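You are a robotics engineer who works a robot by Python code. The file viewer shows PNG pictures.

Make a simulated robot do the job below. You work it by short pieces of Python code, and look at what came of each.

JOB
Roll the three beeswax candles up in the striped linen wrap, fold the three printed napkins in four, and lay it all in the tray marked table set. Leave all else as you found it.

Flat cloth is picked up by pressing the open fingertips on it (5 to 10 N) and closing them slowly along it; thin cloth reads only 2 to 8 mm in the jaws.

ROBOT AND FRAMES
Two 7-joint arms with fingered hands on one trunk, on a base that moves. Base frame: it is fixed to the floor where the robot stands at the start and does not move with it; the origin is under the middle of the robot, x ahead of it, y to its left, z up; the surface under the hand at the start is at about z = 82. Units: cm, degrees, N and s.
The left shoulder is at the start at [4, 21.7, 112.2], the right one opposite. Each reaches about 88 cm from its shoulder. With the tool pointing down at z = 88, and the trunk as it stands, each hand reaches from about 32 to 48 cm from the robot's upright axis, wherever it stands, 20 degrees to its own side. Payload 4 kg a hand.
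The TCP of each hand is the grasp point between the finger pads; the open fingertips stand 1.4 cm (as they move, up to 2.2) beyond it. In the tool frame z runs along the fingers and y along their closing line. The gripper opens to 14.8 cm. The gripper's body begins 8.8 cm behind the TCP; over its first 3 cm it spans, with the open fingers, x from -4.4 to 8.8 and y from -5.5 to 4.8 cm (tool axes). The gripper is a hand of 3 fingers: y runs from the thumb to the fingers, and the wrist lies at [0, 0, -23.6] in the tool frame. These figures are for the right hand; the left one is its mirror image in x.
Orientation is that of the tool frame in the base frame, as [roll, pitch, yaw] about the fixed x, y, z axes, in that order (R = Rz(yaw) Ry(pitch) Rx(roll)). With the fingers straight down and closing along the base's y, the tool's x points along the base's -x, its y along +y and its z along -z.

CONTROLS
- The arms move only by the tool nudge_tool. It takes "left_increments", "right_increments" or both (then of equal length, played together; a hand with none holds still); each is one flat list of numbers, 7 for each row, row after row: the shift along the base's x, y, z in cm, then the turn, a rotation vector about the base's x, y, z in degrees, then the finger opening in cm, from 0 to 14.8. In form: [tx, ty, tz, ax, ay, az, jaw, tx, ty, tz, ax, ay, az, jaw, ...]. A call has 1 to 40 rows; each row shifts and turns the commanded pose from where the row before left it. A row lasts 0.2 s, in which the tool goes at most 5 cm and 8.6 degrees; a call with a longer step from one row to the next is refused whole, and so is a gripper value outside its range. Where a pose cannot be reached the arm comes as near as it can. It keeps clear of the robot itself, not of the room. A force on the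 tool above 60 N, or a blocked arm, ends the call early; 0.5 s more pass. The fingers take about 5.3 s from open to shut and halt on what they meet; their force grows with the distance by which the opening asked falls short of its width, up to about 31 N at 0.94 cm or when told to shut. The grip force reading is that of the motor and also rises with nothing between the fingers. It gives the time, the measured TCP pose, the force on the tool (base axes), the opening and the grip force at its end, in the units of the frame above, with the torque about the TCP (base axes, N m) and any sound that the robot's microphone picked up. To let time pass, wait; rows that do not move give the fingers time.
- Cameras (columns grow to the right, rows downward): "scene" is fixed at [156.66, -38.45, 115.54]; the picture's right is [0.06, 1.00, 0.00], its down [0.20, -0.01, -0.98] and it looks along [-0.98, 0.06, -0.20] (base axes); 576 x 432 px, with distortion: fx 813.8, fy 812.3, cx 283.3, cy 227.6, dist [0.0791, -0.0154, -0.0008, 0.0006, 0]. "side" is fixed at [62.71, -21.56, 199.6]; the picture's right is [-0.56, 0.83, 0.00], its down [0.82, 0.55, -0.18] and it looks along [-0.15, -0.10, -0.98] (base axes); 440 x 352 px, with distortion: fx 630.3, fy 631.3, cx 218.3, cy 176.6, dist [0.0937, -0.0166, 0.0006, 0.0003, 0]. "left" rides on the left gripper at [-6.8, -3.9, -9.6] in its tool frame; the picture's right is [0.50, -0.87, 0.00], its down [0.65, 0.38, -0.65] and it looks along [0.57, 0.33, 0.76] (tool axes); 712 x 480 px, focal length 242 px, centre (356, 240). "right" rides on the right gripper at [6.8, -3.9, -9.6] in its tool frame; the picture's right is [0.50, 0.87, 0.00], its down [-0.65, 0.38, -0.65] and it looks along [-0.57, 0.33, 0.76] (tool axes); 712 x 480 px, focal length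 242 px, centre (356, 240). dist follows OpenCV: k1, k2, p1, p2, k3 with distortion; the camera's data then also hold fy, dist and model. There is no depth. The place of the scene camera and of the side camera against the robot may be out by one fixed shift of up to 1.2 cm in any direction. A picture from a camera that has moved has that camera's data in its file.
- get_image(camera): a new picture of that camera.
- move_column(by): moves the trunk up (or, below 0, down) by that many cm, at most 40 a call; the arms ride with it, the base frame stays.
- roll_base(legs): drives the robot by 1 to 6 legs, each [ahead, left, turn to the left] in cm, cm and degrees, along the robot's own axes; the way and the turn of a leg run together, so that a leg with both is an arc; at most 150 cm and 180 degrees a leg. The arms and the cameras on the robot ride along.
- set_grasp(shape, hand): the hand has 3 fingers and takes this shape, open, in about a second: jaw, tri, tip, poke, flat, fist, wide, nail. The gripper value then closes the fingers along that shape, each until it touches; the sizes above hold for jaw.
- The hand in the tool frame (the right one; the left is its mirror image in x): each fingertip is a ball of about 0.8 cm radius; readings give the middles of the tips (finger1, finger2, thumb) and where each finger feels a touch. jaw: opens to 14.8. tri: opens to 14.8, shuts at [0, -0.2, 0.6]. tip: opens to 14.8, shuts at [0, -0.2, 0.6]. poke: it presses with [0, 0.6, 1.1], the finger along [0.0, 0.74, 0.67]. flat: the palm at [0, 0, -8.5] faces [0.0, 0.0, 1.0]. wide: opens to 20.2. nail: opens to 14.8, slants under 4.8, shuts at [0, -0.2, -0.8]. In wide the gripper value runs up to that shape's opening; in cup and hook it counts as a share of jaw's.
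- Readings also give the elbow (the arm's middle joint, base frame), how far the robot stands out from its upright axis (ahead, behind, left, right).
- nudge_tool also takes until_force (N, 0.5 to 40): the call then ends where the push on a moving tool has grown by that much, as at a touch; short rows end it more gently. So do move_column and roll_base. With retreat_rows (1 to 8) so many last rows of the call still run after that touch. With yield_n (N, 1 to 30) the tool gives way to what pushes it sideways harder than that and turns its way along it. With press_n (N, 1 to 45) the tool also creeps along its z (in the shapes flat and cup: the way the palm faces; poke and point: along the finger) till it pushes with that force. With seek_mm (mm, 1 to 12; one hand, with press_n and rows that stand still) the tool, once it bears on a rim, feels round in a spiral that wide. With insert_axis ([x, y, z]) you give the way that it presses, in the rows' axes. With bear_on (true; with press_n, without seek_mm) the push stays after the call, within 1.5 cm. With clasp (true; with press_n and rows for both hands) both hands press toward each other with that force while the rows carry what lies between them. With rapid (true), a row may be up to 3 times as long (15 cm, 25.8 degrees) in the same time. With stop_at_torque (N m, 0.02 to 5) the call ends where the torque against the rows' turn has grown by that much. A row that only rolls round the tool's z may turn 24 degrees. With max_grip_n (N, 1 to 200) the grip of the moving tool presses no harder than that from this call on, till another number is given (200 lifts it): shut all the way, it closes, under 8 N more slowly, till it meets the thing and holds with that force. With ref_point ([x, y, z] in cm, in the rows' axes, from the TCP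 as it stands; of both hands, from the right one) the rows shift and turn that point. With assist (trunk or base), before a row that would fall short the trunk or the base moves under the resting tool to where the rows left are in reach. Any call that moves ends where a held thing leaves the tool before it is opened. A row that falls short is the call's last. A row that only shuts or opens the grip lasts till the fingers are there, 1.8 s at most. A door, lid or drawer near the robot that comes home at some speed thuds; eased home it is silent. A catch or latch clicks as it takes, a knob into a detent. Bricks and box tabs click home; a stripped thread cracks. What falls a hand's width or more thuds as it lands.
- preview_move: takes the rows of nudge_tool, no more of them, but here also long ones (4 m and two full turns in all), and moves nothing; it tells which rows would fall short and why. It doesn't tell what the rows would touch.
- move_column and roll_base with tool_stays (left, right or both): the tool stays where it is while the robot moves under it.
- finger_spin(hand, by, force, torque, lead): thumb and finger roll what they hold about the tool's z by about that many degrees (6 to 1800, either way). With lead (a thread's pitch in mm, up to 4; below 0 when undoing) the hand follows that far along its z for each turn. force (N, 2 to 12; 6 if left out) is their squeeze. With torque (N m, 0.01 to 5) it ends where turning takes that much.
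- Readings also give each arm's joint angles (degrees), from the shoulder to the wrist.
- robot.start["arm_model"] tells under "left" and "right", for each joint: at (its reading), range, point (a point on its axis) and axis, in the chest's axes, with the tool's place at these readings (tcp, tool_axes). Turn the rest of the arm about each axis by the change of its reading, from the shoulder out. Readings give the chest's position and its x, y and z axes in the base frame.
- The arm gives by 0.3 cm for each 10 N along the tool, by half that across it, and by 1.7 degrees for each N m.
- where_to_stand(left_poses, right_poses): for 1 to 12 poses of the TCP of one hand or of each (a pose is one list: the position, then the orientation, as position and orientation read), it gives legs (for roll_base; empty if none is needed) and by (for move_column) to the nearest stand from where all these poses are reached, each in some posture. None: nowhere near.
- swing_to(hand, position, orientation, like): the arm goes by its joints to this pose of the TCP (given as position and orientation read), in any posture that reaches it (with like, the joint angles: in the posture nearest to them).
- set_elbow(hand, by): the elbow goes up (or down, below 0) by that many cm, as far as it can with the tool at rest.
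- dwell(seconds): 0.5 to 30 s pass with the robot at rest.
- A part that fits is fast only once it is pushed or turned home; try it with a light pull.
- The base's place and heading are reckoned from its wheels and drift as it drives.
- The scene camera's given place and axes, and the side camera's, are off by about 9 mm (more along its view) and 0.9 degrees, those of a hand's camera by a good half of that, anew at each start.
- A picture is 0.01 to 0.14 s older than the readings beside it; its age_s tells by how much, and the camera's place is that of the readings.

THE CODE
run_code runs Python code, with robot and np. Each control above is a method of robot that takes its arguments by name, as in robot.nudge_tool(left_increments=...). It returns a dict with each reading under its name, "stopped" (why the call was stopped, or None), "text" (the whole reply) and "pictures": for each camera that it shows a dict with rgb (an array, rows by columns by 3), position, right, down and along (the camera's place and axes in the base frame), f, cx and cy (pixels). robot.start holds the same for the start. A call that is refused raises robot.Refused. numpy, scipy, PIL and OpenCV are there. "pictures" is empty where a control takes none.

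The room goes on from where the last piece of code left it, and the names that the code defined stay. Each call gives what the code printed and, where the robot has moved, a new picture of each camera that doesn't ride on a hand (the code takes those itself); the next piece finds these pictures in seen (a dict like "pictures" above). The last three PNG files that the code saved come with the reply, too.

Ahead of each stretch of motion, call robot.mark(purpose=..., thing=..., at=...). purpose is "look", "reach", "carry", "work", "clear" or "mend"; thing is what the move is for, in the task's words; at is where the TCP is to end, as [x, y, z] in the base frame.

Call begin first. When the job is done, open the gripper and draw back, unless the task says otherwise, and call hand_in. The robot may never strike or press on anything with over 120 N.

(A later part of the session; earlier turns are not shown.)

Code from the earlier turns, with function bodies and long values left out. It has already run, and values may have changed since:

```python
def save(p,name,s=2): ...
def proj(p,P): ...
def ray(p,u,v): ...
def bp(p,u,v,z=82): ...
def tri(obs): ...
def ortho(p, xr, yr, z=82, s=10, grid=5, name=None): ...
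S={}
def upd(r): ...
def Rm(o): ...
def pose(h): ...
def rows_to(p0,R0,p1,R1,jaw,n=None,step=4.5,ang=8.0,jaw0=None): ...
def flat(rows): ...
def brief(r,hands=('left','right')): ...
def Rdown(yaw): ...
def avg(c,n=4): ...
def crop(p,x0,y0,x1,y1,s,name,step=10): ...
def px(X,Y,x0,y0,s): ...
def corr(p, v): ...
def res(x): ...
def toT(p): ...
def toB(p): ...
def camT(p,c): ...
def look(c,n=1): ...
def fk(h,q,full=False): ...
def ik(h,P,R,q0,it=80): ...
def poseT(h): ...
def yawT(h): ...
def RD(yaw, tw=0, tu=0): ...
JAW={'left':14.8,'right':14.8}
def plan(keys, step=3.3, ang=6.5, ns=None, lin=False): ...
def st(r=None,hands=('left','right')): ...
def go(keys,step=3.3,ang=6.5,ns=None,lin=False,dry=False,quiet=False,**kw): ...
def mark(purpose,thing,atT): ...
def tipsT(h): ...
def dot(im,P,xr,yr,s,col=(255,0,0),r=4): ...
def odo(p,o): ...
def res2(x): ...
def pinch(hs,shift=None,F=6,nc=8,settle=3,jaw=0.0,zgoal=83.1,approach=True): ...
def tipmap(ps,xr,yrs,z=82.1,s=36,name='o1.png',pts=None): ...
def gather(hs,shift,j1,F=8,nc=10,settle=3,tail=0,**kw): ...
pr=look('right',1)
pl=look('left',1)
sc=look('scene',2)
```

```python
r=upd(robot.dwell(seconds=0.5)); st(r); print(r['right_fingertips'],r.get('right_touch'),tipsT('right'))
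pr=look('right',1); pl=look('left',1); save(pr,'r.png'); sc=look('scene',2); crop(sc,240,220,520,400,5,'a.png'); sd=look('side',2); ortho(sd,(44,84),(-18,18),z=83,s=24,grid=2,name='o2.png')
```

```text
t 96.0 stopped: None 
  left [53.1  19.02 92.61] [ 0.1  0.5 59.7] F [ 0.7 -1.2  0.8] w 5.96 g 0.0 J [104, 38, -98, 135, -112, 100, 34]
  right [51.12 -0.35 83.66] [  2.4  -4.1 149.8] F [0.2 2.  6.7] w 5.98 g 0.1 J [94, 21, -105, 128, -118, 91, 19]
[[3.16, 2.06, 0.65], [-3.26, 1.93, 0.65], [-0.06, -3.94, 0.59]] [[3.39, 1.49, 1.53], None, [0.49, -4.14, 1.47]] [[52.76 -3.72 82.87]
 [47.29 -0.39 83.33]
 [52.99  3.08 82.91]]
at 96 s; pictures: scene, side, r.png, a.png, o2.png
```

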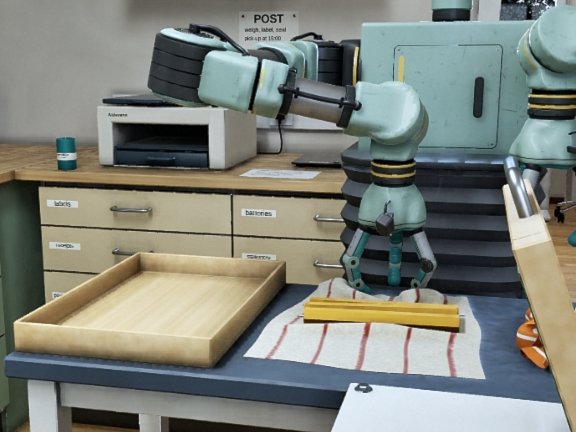

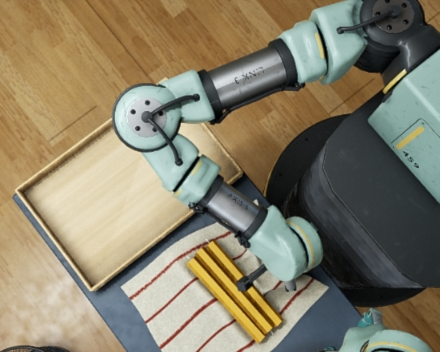

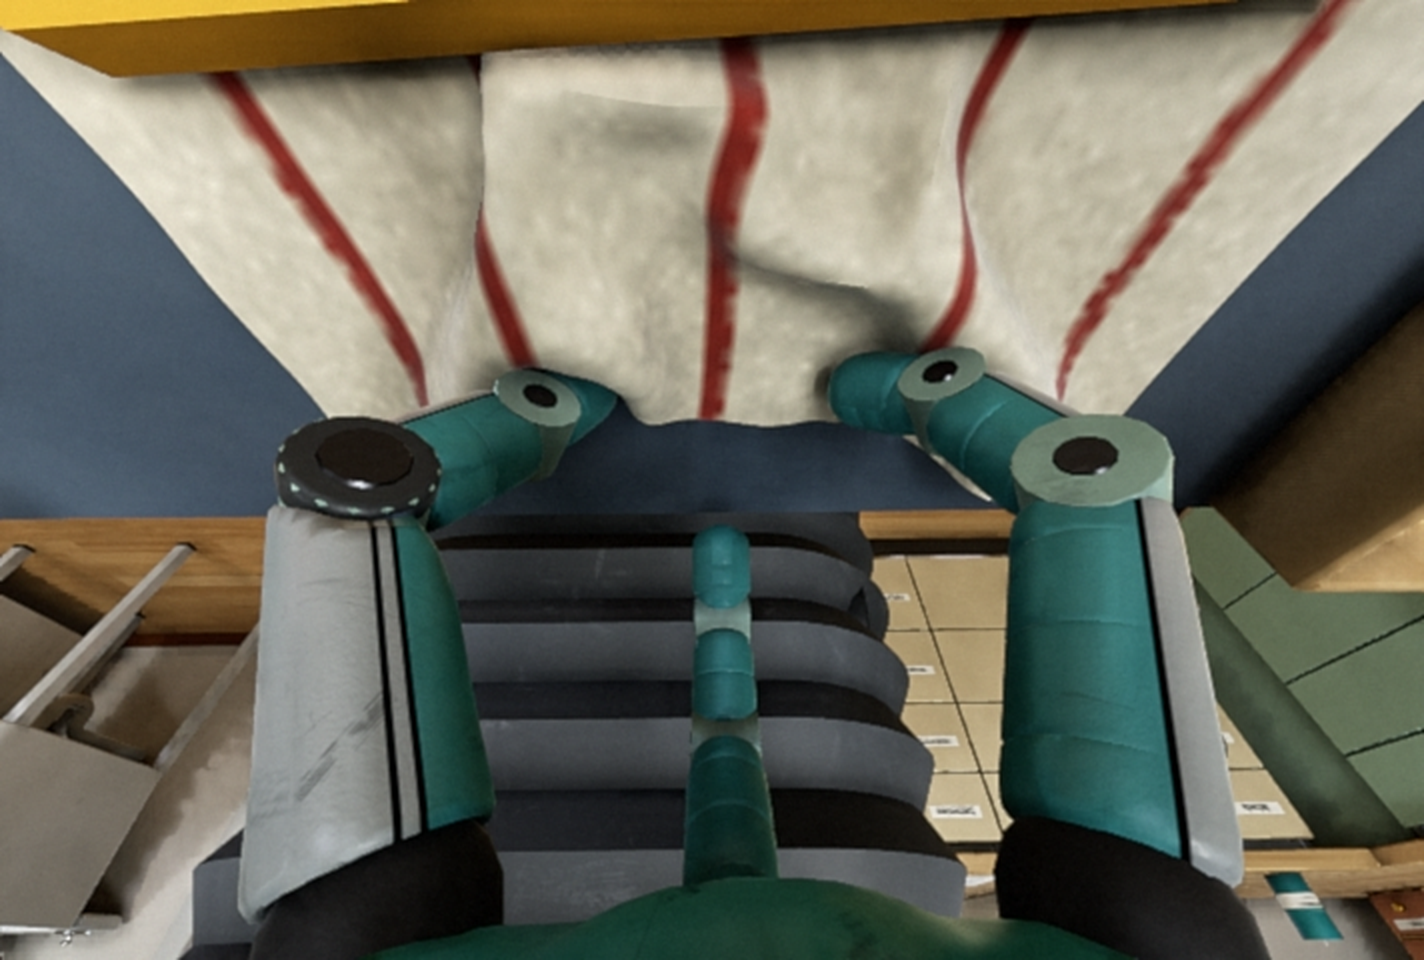

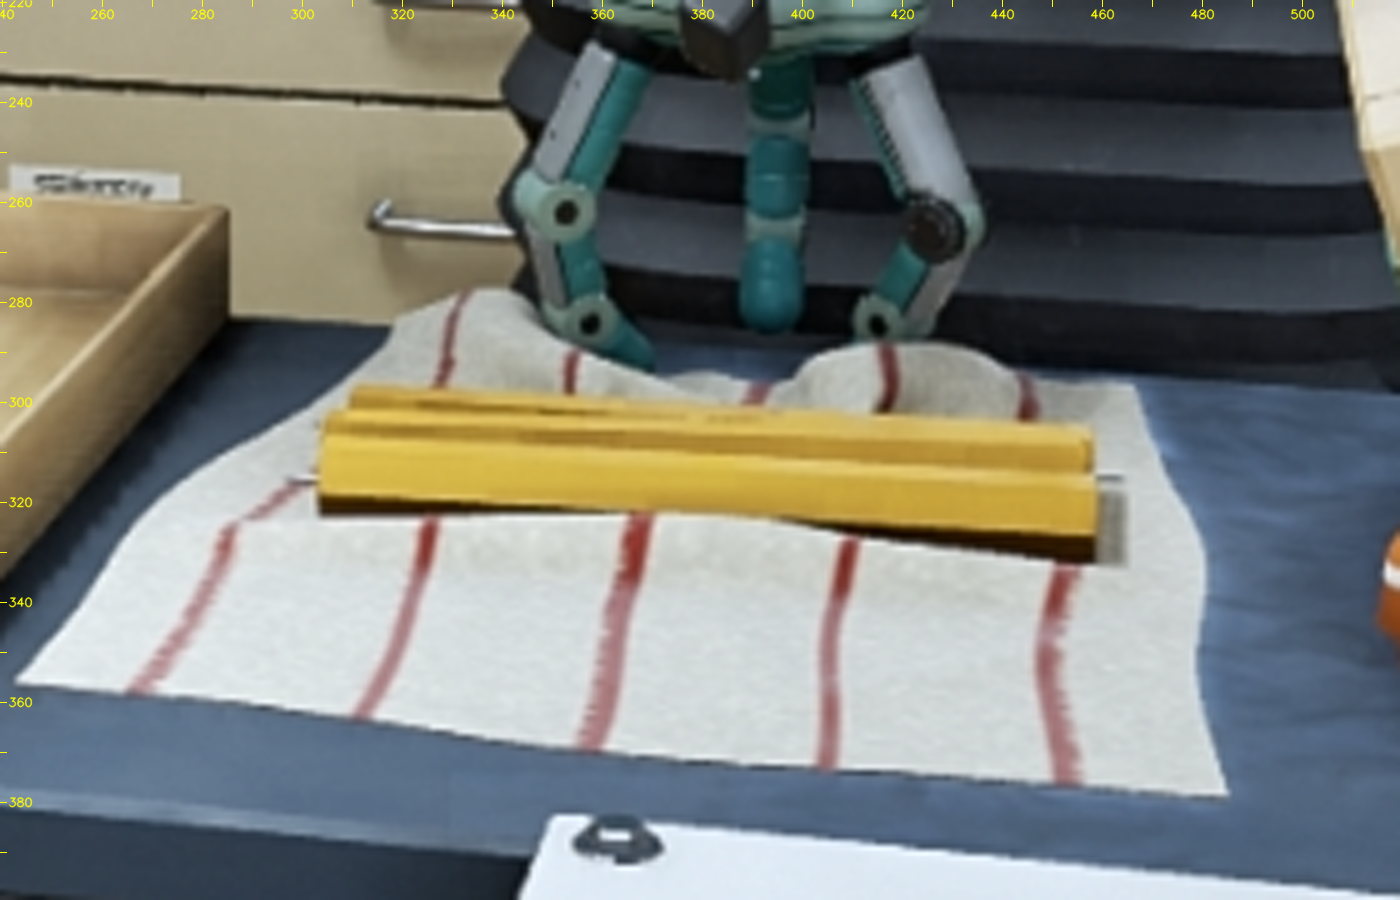

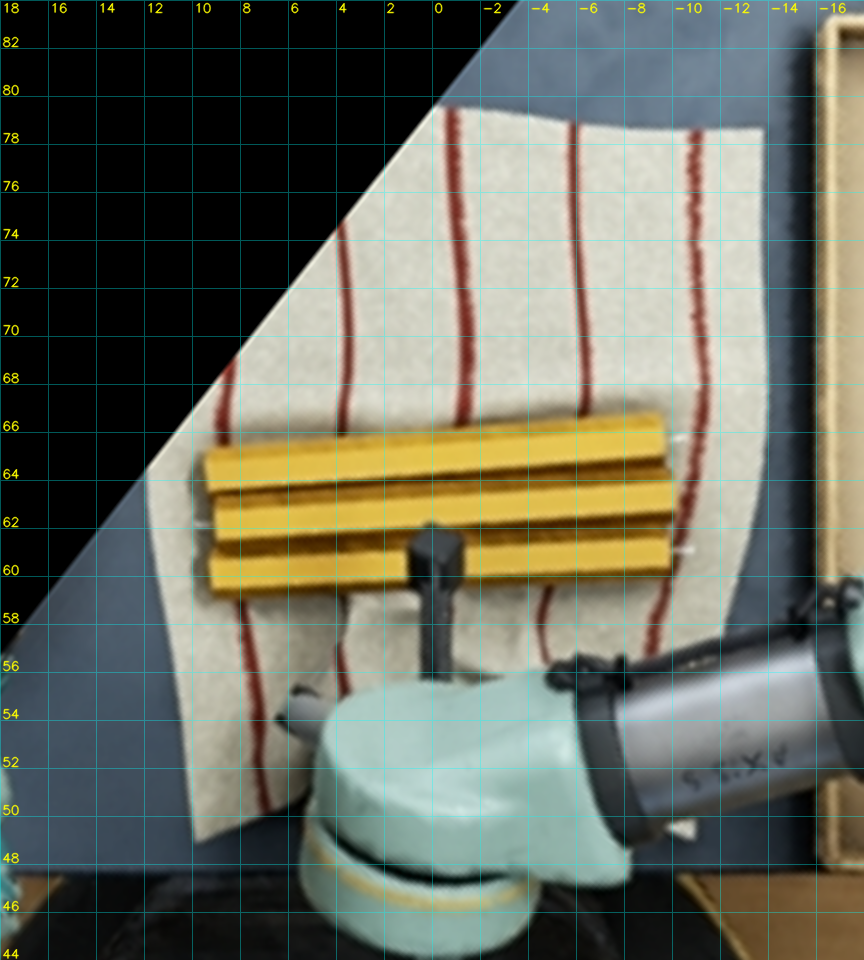

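```python
pr=look('right',3); crop(pr,180,110,560,290,4,'a.png'); tipmap([('right',pr)],(44,62),[(-14,14)],z=83)
```

```text
at 96 s; pictures: a.png, o1.png
```

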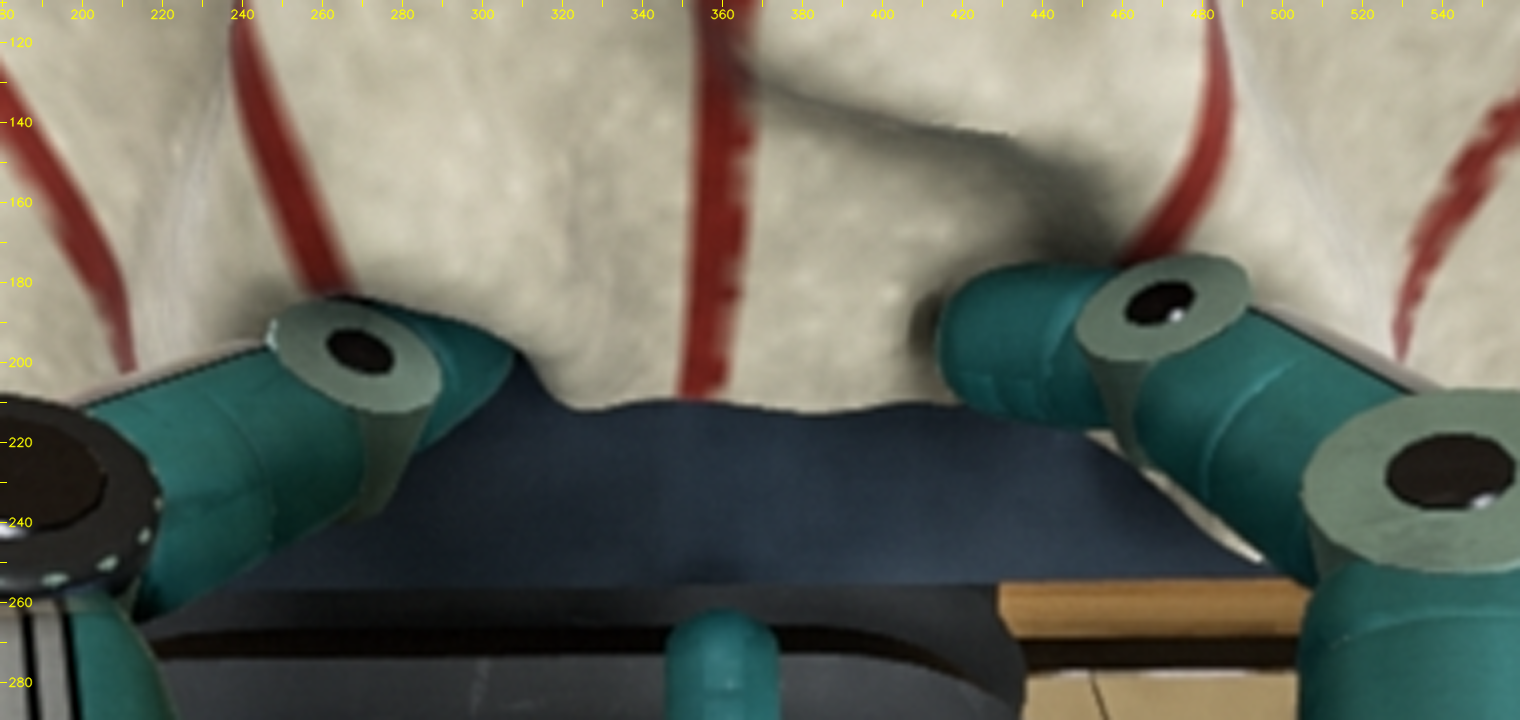

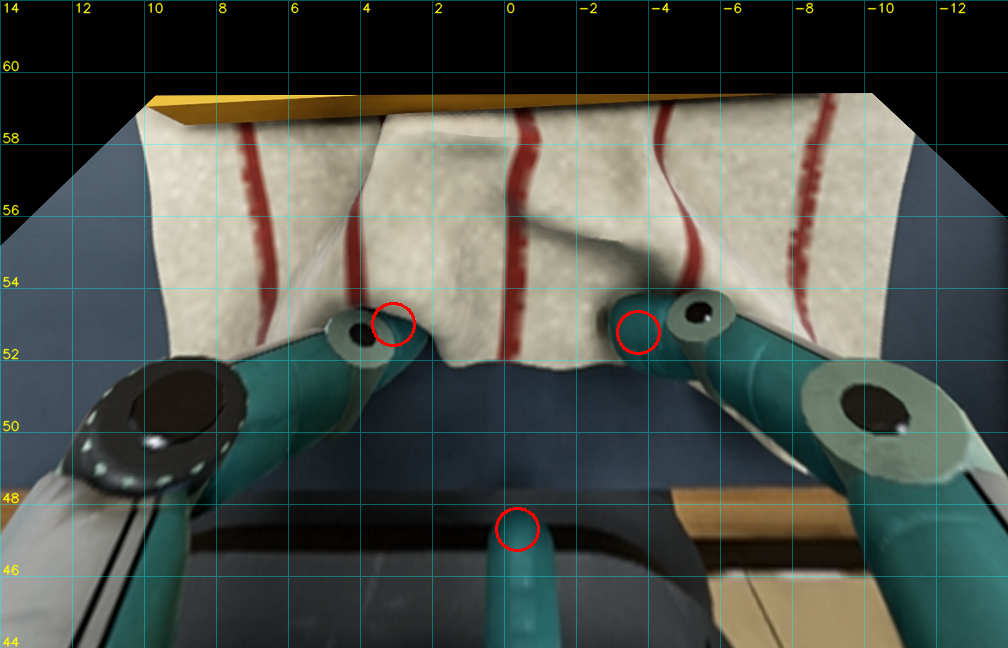

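```python
mark('work','striped linen wrap',[53.1,-1,84])
r=go({'right':[([51.2,-0.4,84.15],None,None),([53.2,-1.2,84.2],None,None)]},ns=[2,4],lin=True)
print(tipsT('right'))
pr=look('right',1); save(pr,'r.png'); sc=look('scene',2); crop(sc,240,220,520,400,5,'a.png')
```

```text
t 97.1 stopped: stopped in row 1 (right hand): the held thing left the tool; the commanded pose is now the measured one 
  right [51.15 -0.42 83.74] [  2.7  -3.9 149.8] F [0.4 0.3 0.9] w 6.06 g 0.0 J [94, 21, -105, 128, -118, 91, 19]
   {'stopped in row 1 (right hand)': 'the held thing left the tool; the commanded pose is now the measured one'}
[[53.23 -4.16 82.93]
 [47.32 -0.46 83.4 ]
 [53.05  2.94 82.94]]
at 97 s; pictures: scene, side, r.png, a.png
```

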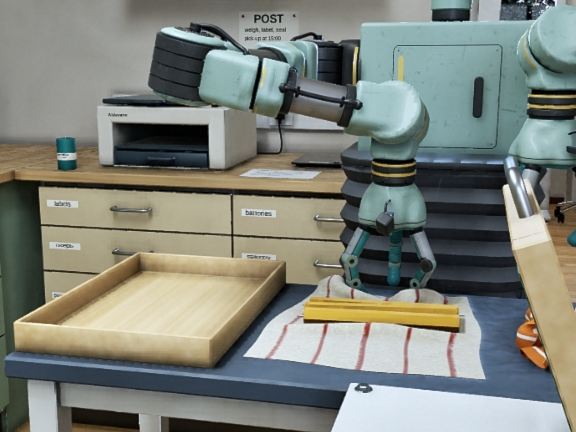

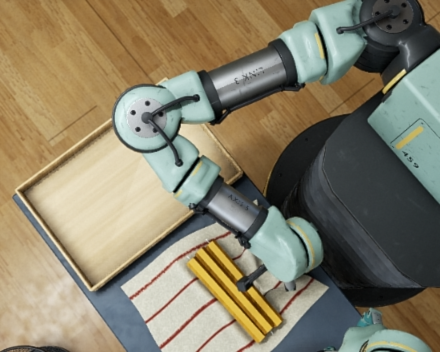

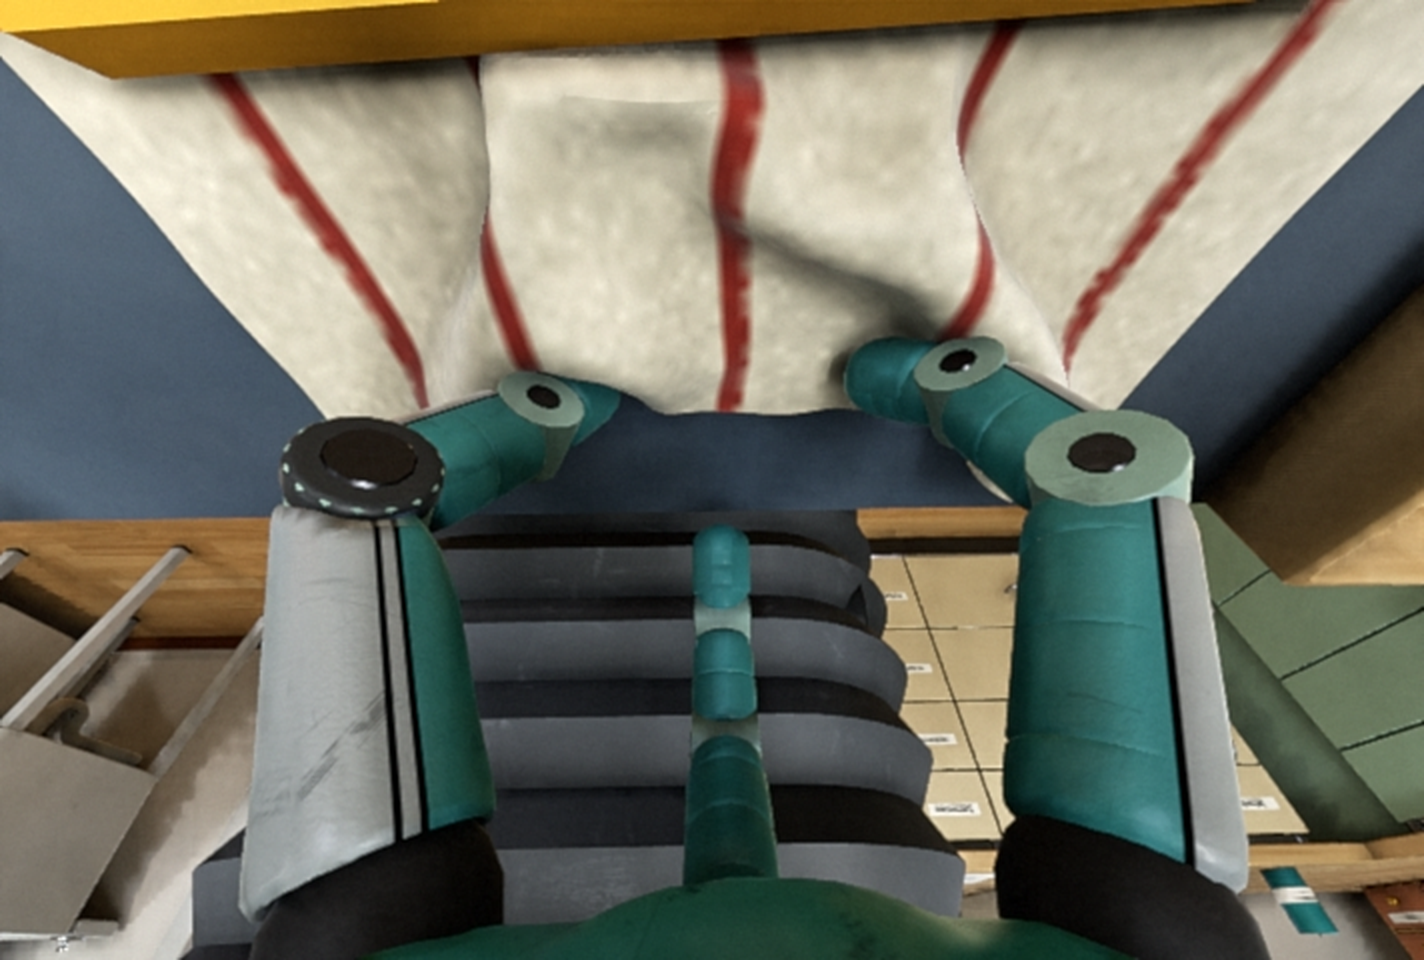

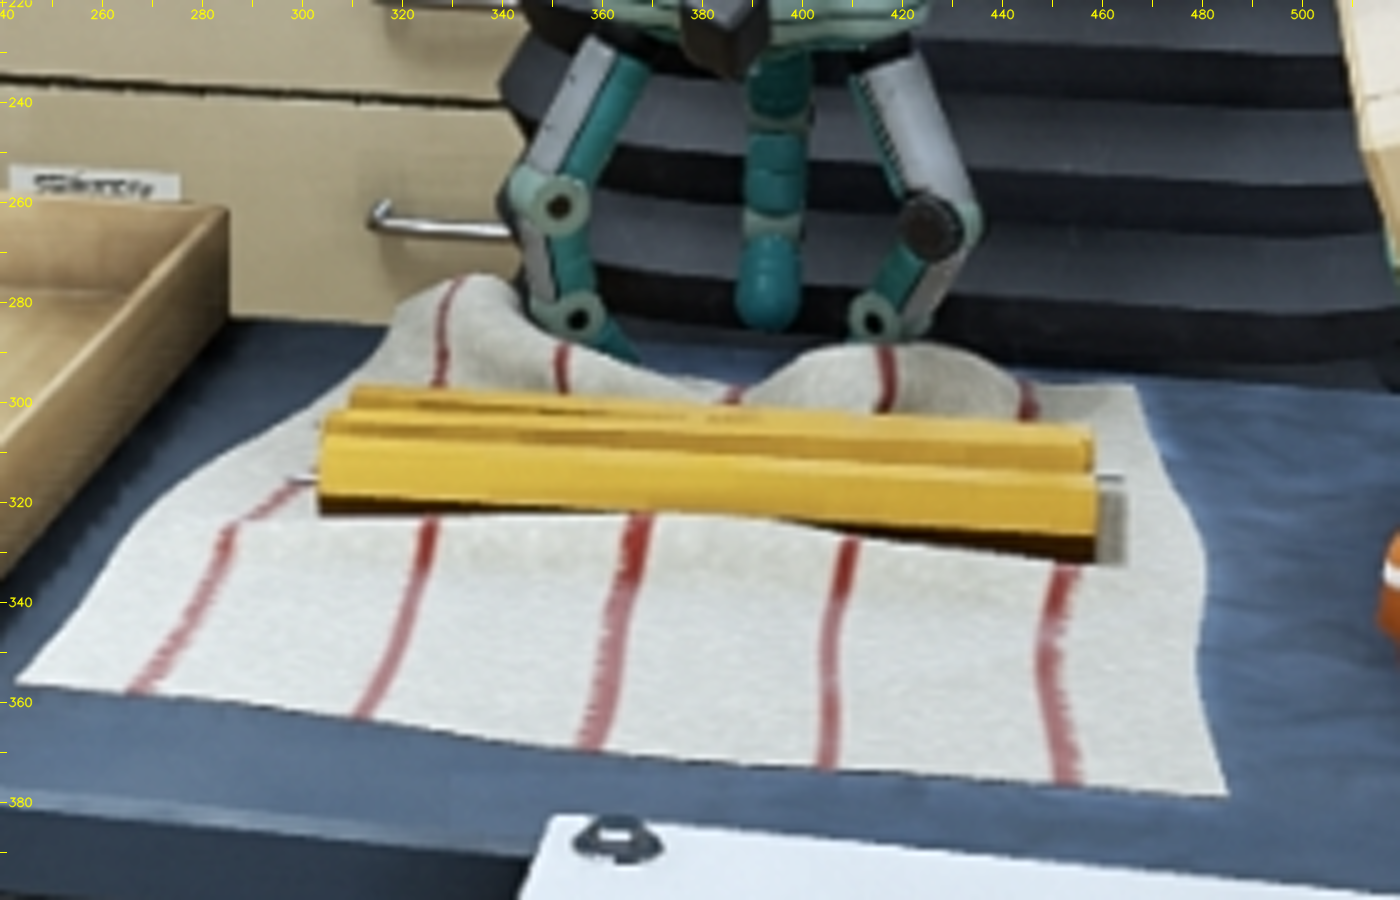

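```python
r=go({'right':[([51.3,-0.4,84.15],None,None),([53.2,-1.2,84.2],None,None)]},ns=[2,4],lin=True)
print(tipsT('right'))
pr=look('right',1); save(pr,'r.png'); sc=look('scene',2); crop(sc,240,220,520,400,5,'a.png')
```

```text
t 98.8 stopped: None 
  right [53.18 -1.18 84.16] [  2.7  -4.  149.8] F [ 0.3 -0.6  0.4] w 5.92 g 0.1 J [95, 23, -105, 125, -116, 91, 14]
[[55.01 -4.49 83.47]
 [49.35 -1.22 83.83]
 [55.08  2.18 83.36]]
at 99 s; pictures: scene, side, r.png, a.png
```

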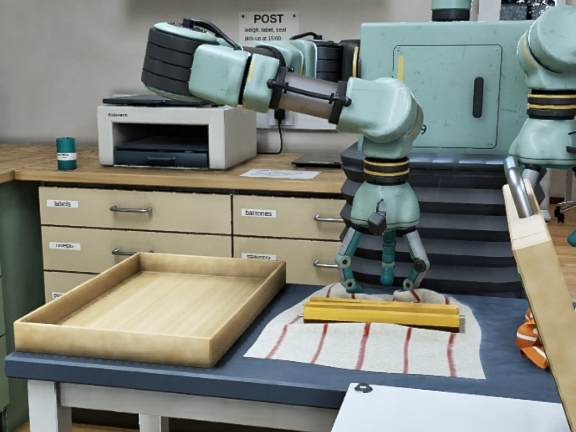

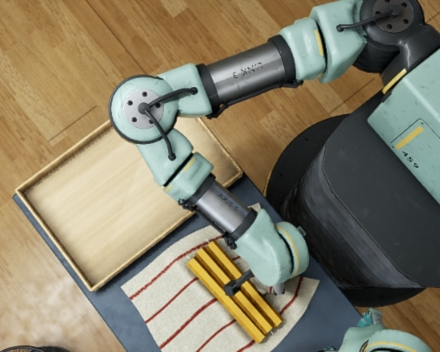

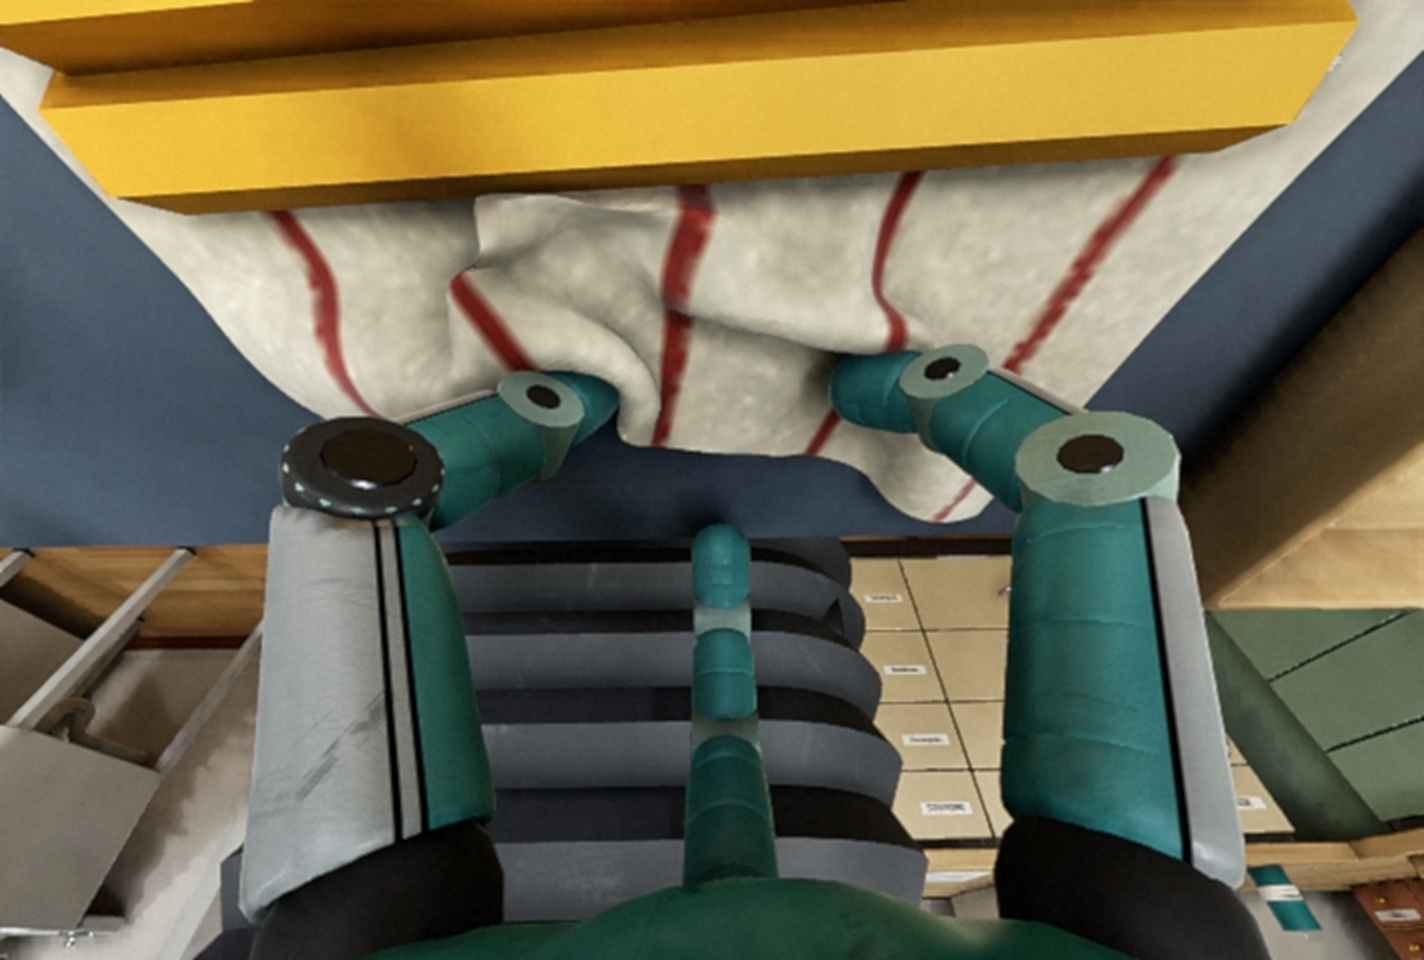

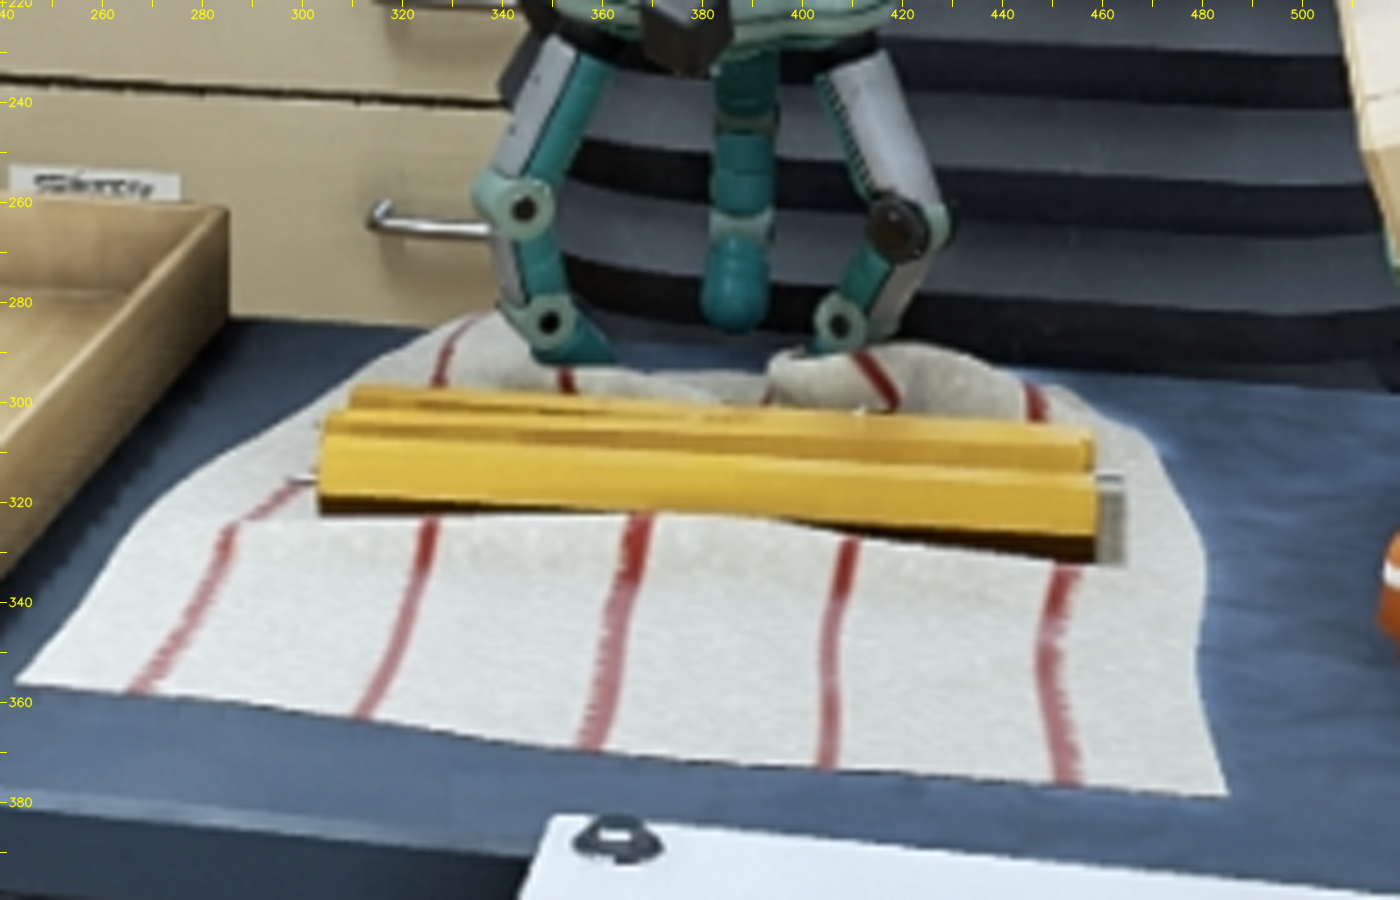

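```python
mark('work','striped linen wrap',[54.5,-0.6,83.75])
p,_=poseT('right'); n=12
rows=[list(toB([0,0,-0.35]))+[0,0,0,6.0]]+[list(toB([1.3/n,0.6/n,-0.1/n]))+[0,0,0,6-6*(i+1)/n] for i in range(n)]+[[0]*6+[0.0]]*3
r=upd(robot.nudge_tool(right_increments=flat(rows))); JAW['right']=0.0; st(r,['right']); print(r['right_fingertips'],r.get('right_touch'))
pr=look('right',1); save(pr,'r.png'); sc=look('scene',2); crop(sc,240,220,520,400,5,'a.png')
```

```text
t 102.1 stopped: None 
  right [54.45 -0.59 83.73] [  2.6  -4.  149.8] F [-0.4 -0.5 -0.4] w 1.48 g 31.5 J [94, 22, -105, 122, -116, 90, 12]
[[0.25, -0.65, 0.49], [-0.55, -1.01, 0.52], [-0.05, -1.82, -0.13]] None
at 102 s; pictures: scene, side, r.png, a.png
```

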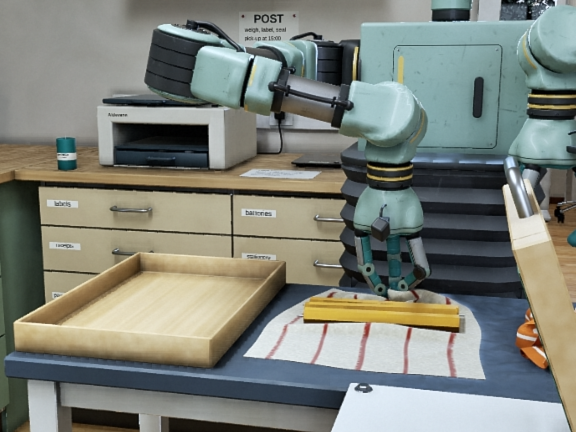

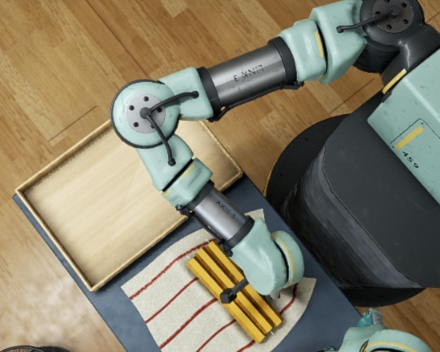

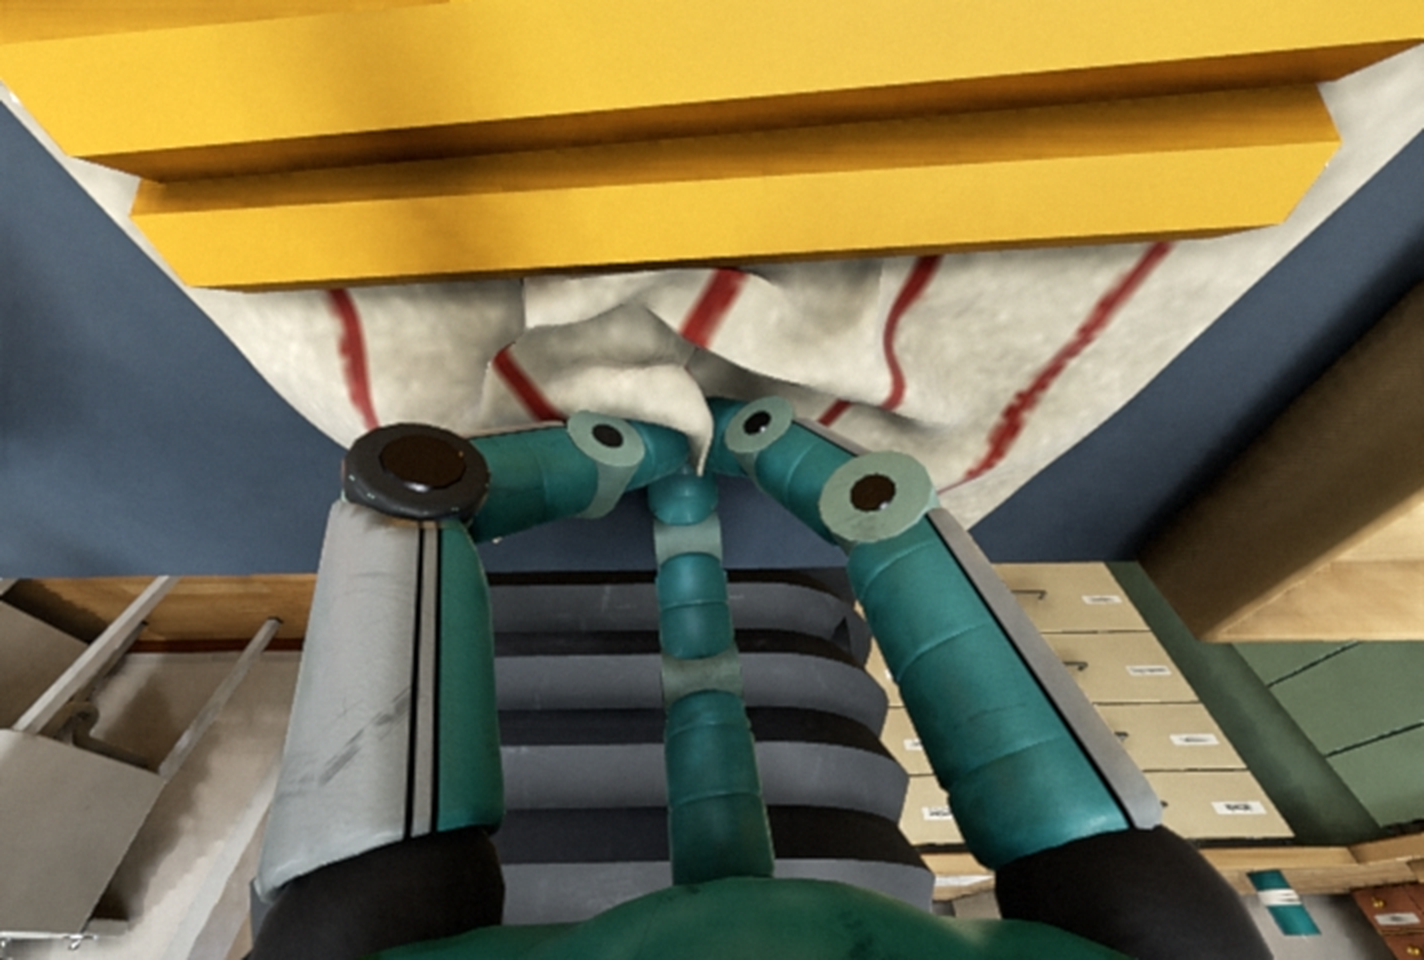

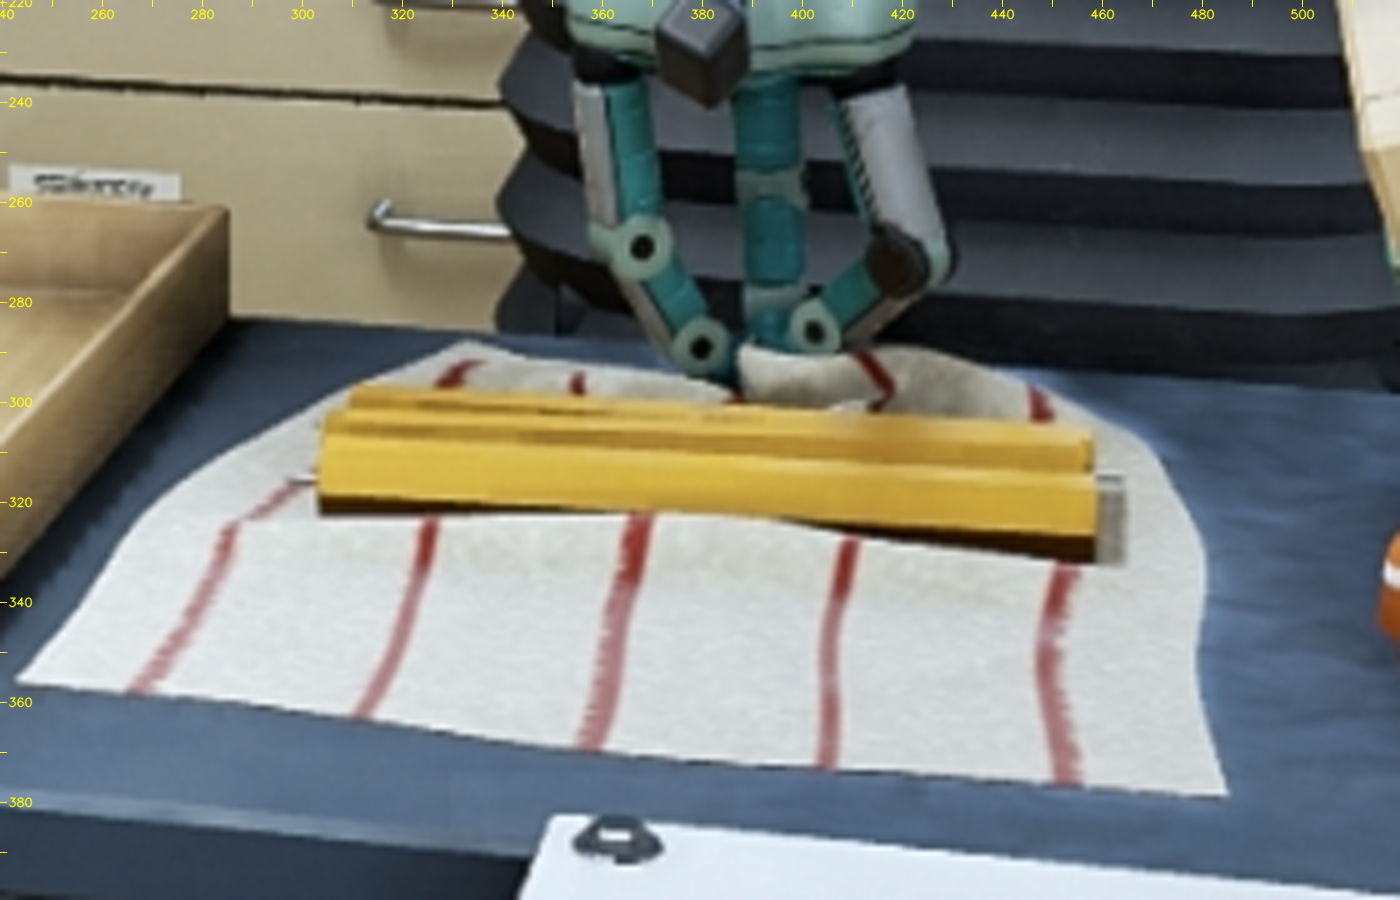

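```python
mark('work','striped linen wrap',[55,-1.5,90])
r=go({'right':[([55,-1.5,90],None,0)]},ns=[8]); print(r['right_fingertips'])
pr=look('right',1); pl=look('left',1); save(pr,'r.png'); save(pl,'l.png'); sc=look('scene',2); crop(sc,240,200,520,400,5,'a.png')
```

```text
t 104.3 stopped: None 
  right [55.   -1.47 89.96] [  2.6  -4.  149.8] F [ 0.4 -0.5 -0.6] w 1.48 g 31.1 J [101, 24, -101, 122, -108, 95, 7]
[[0.25, -0.65, 0.49], [-0.55, -1.01, 0.52], [-0.05, -1.82, -0.13]]
at 104 s; pictures: scene, side, r.png, l.png, a.png
```

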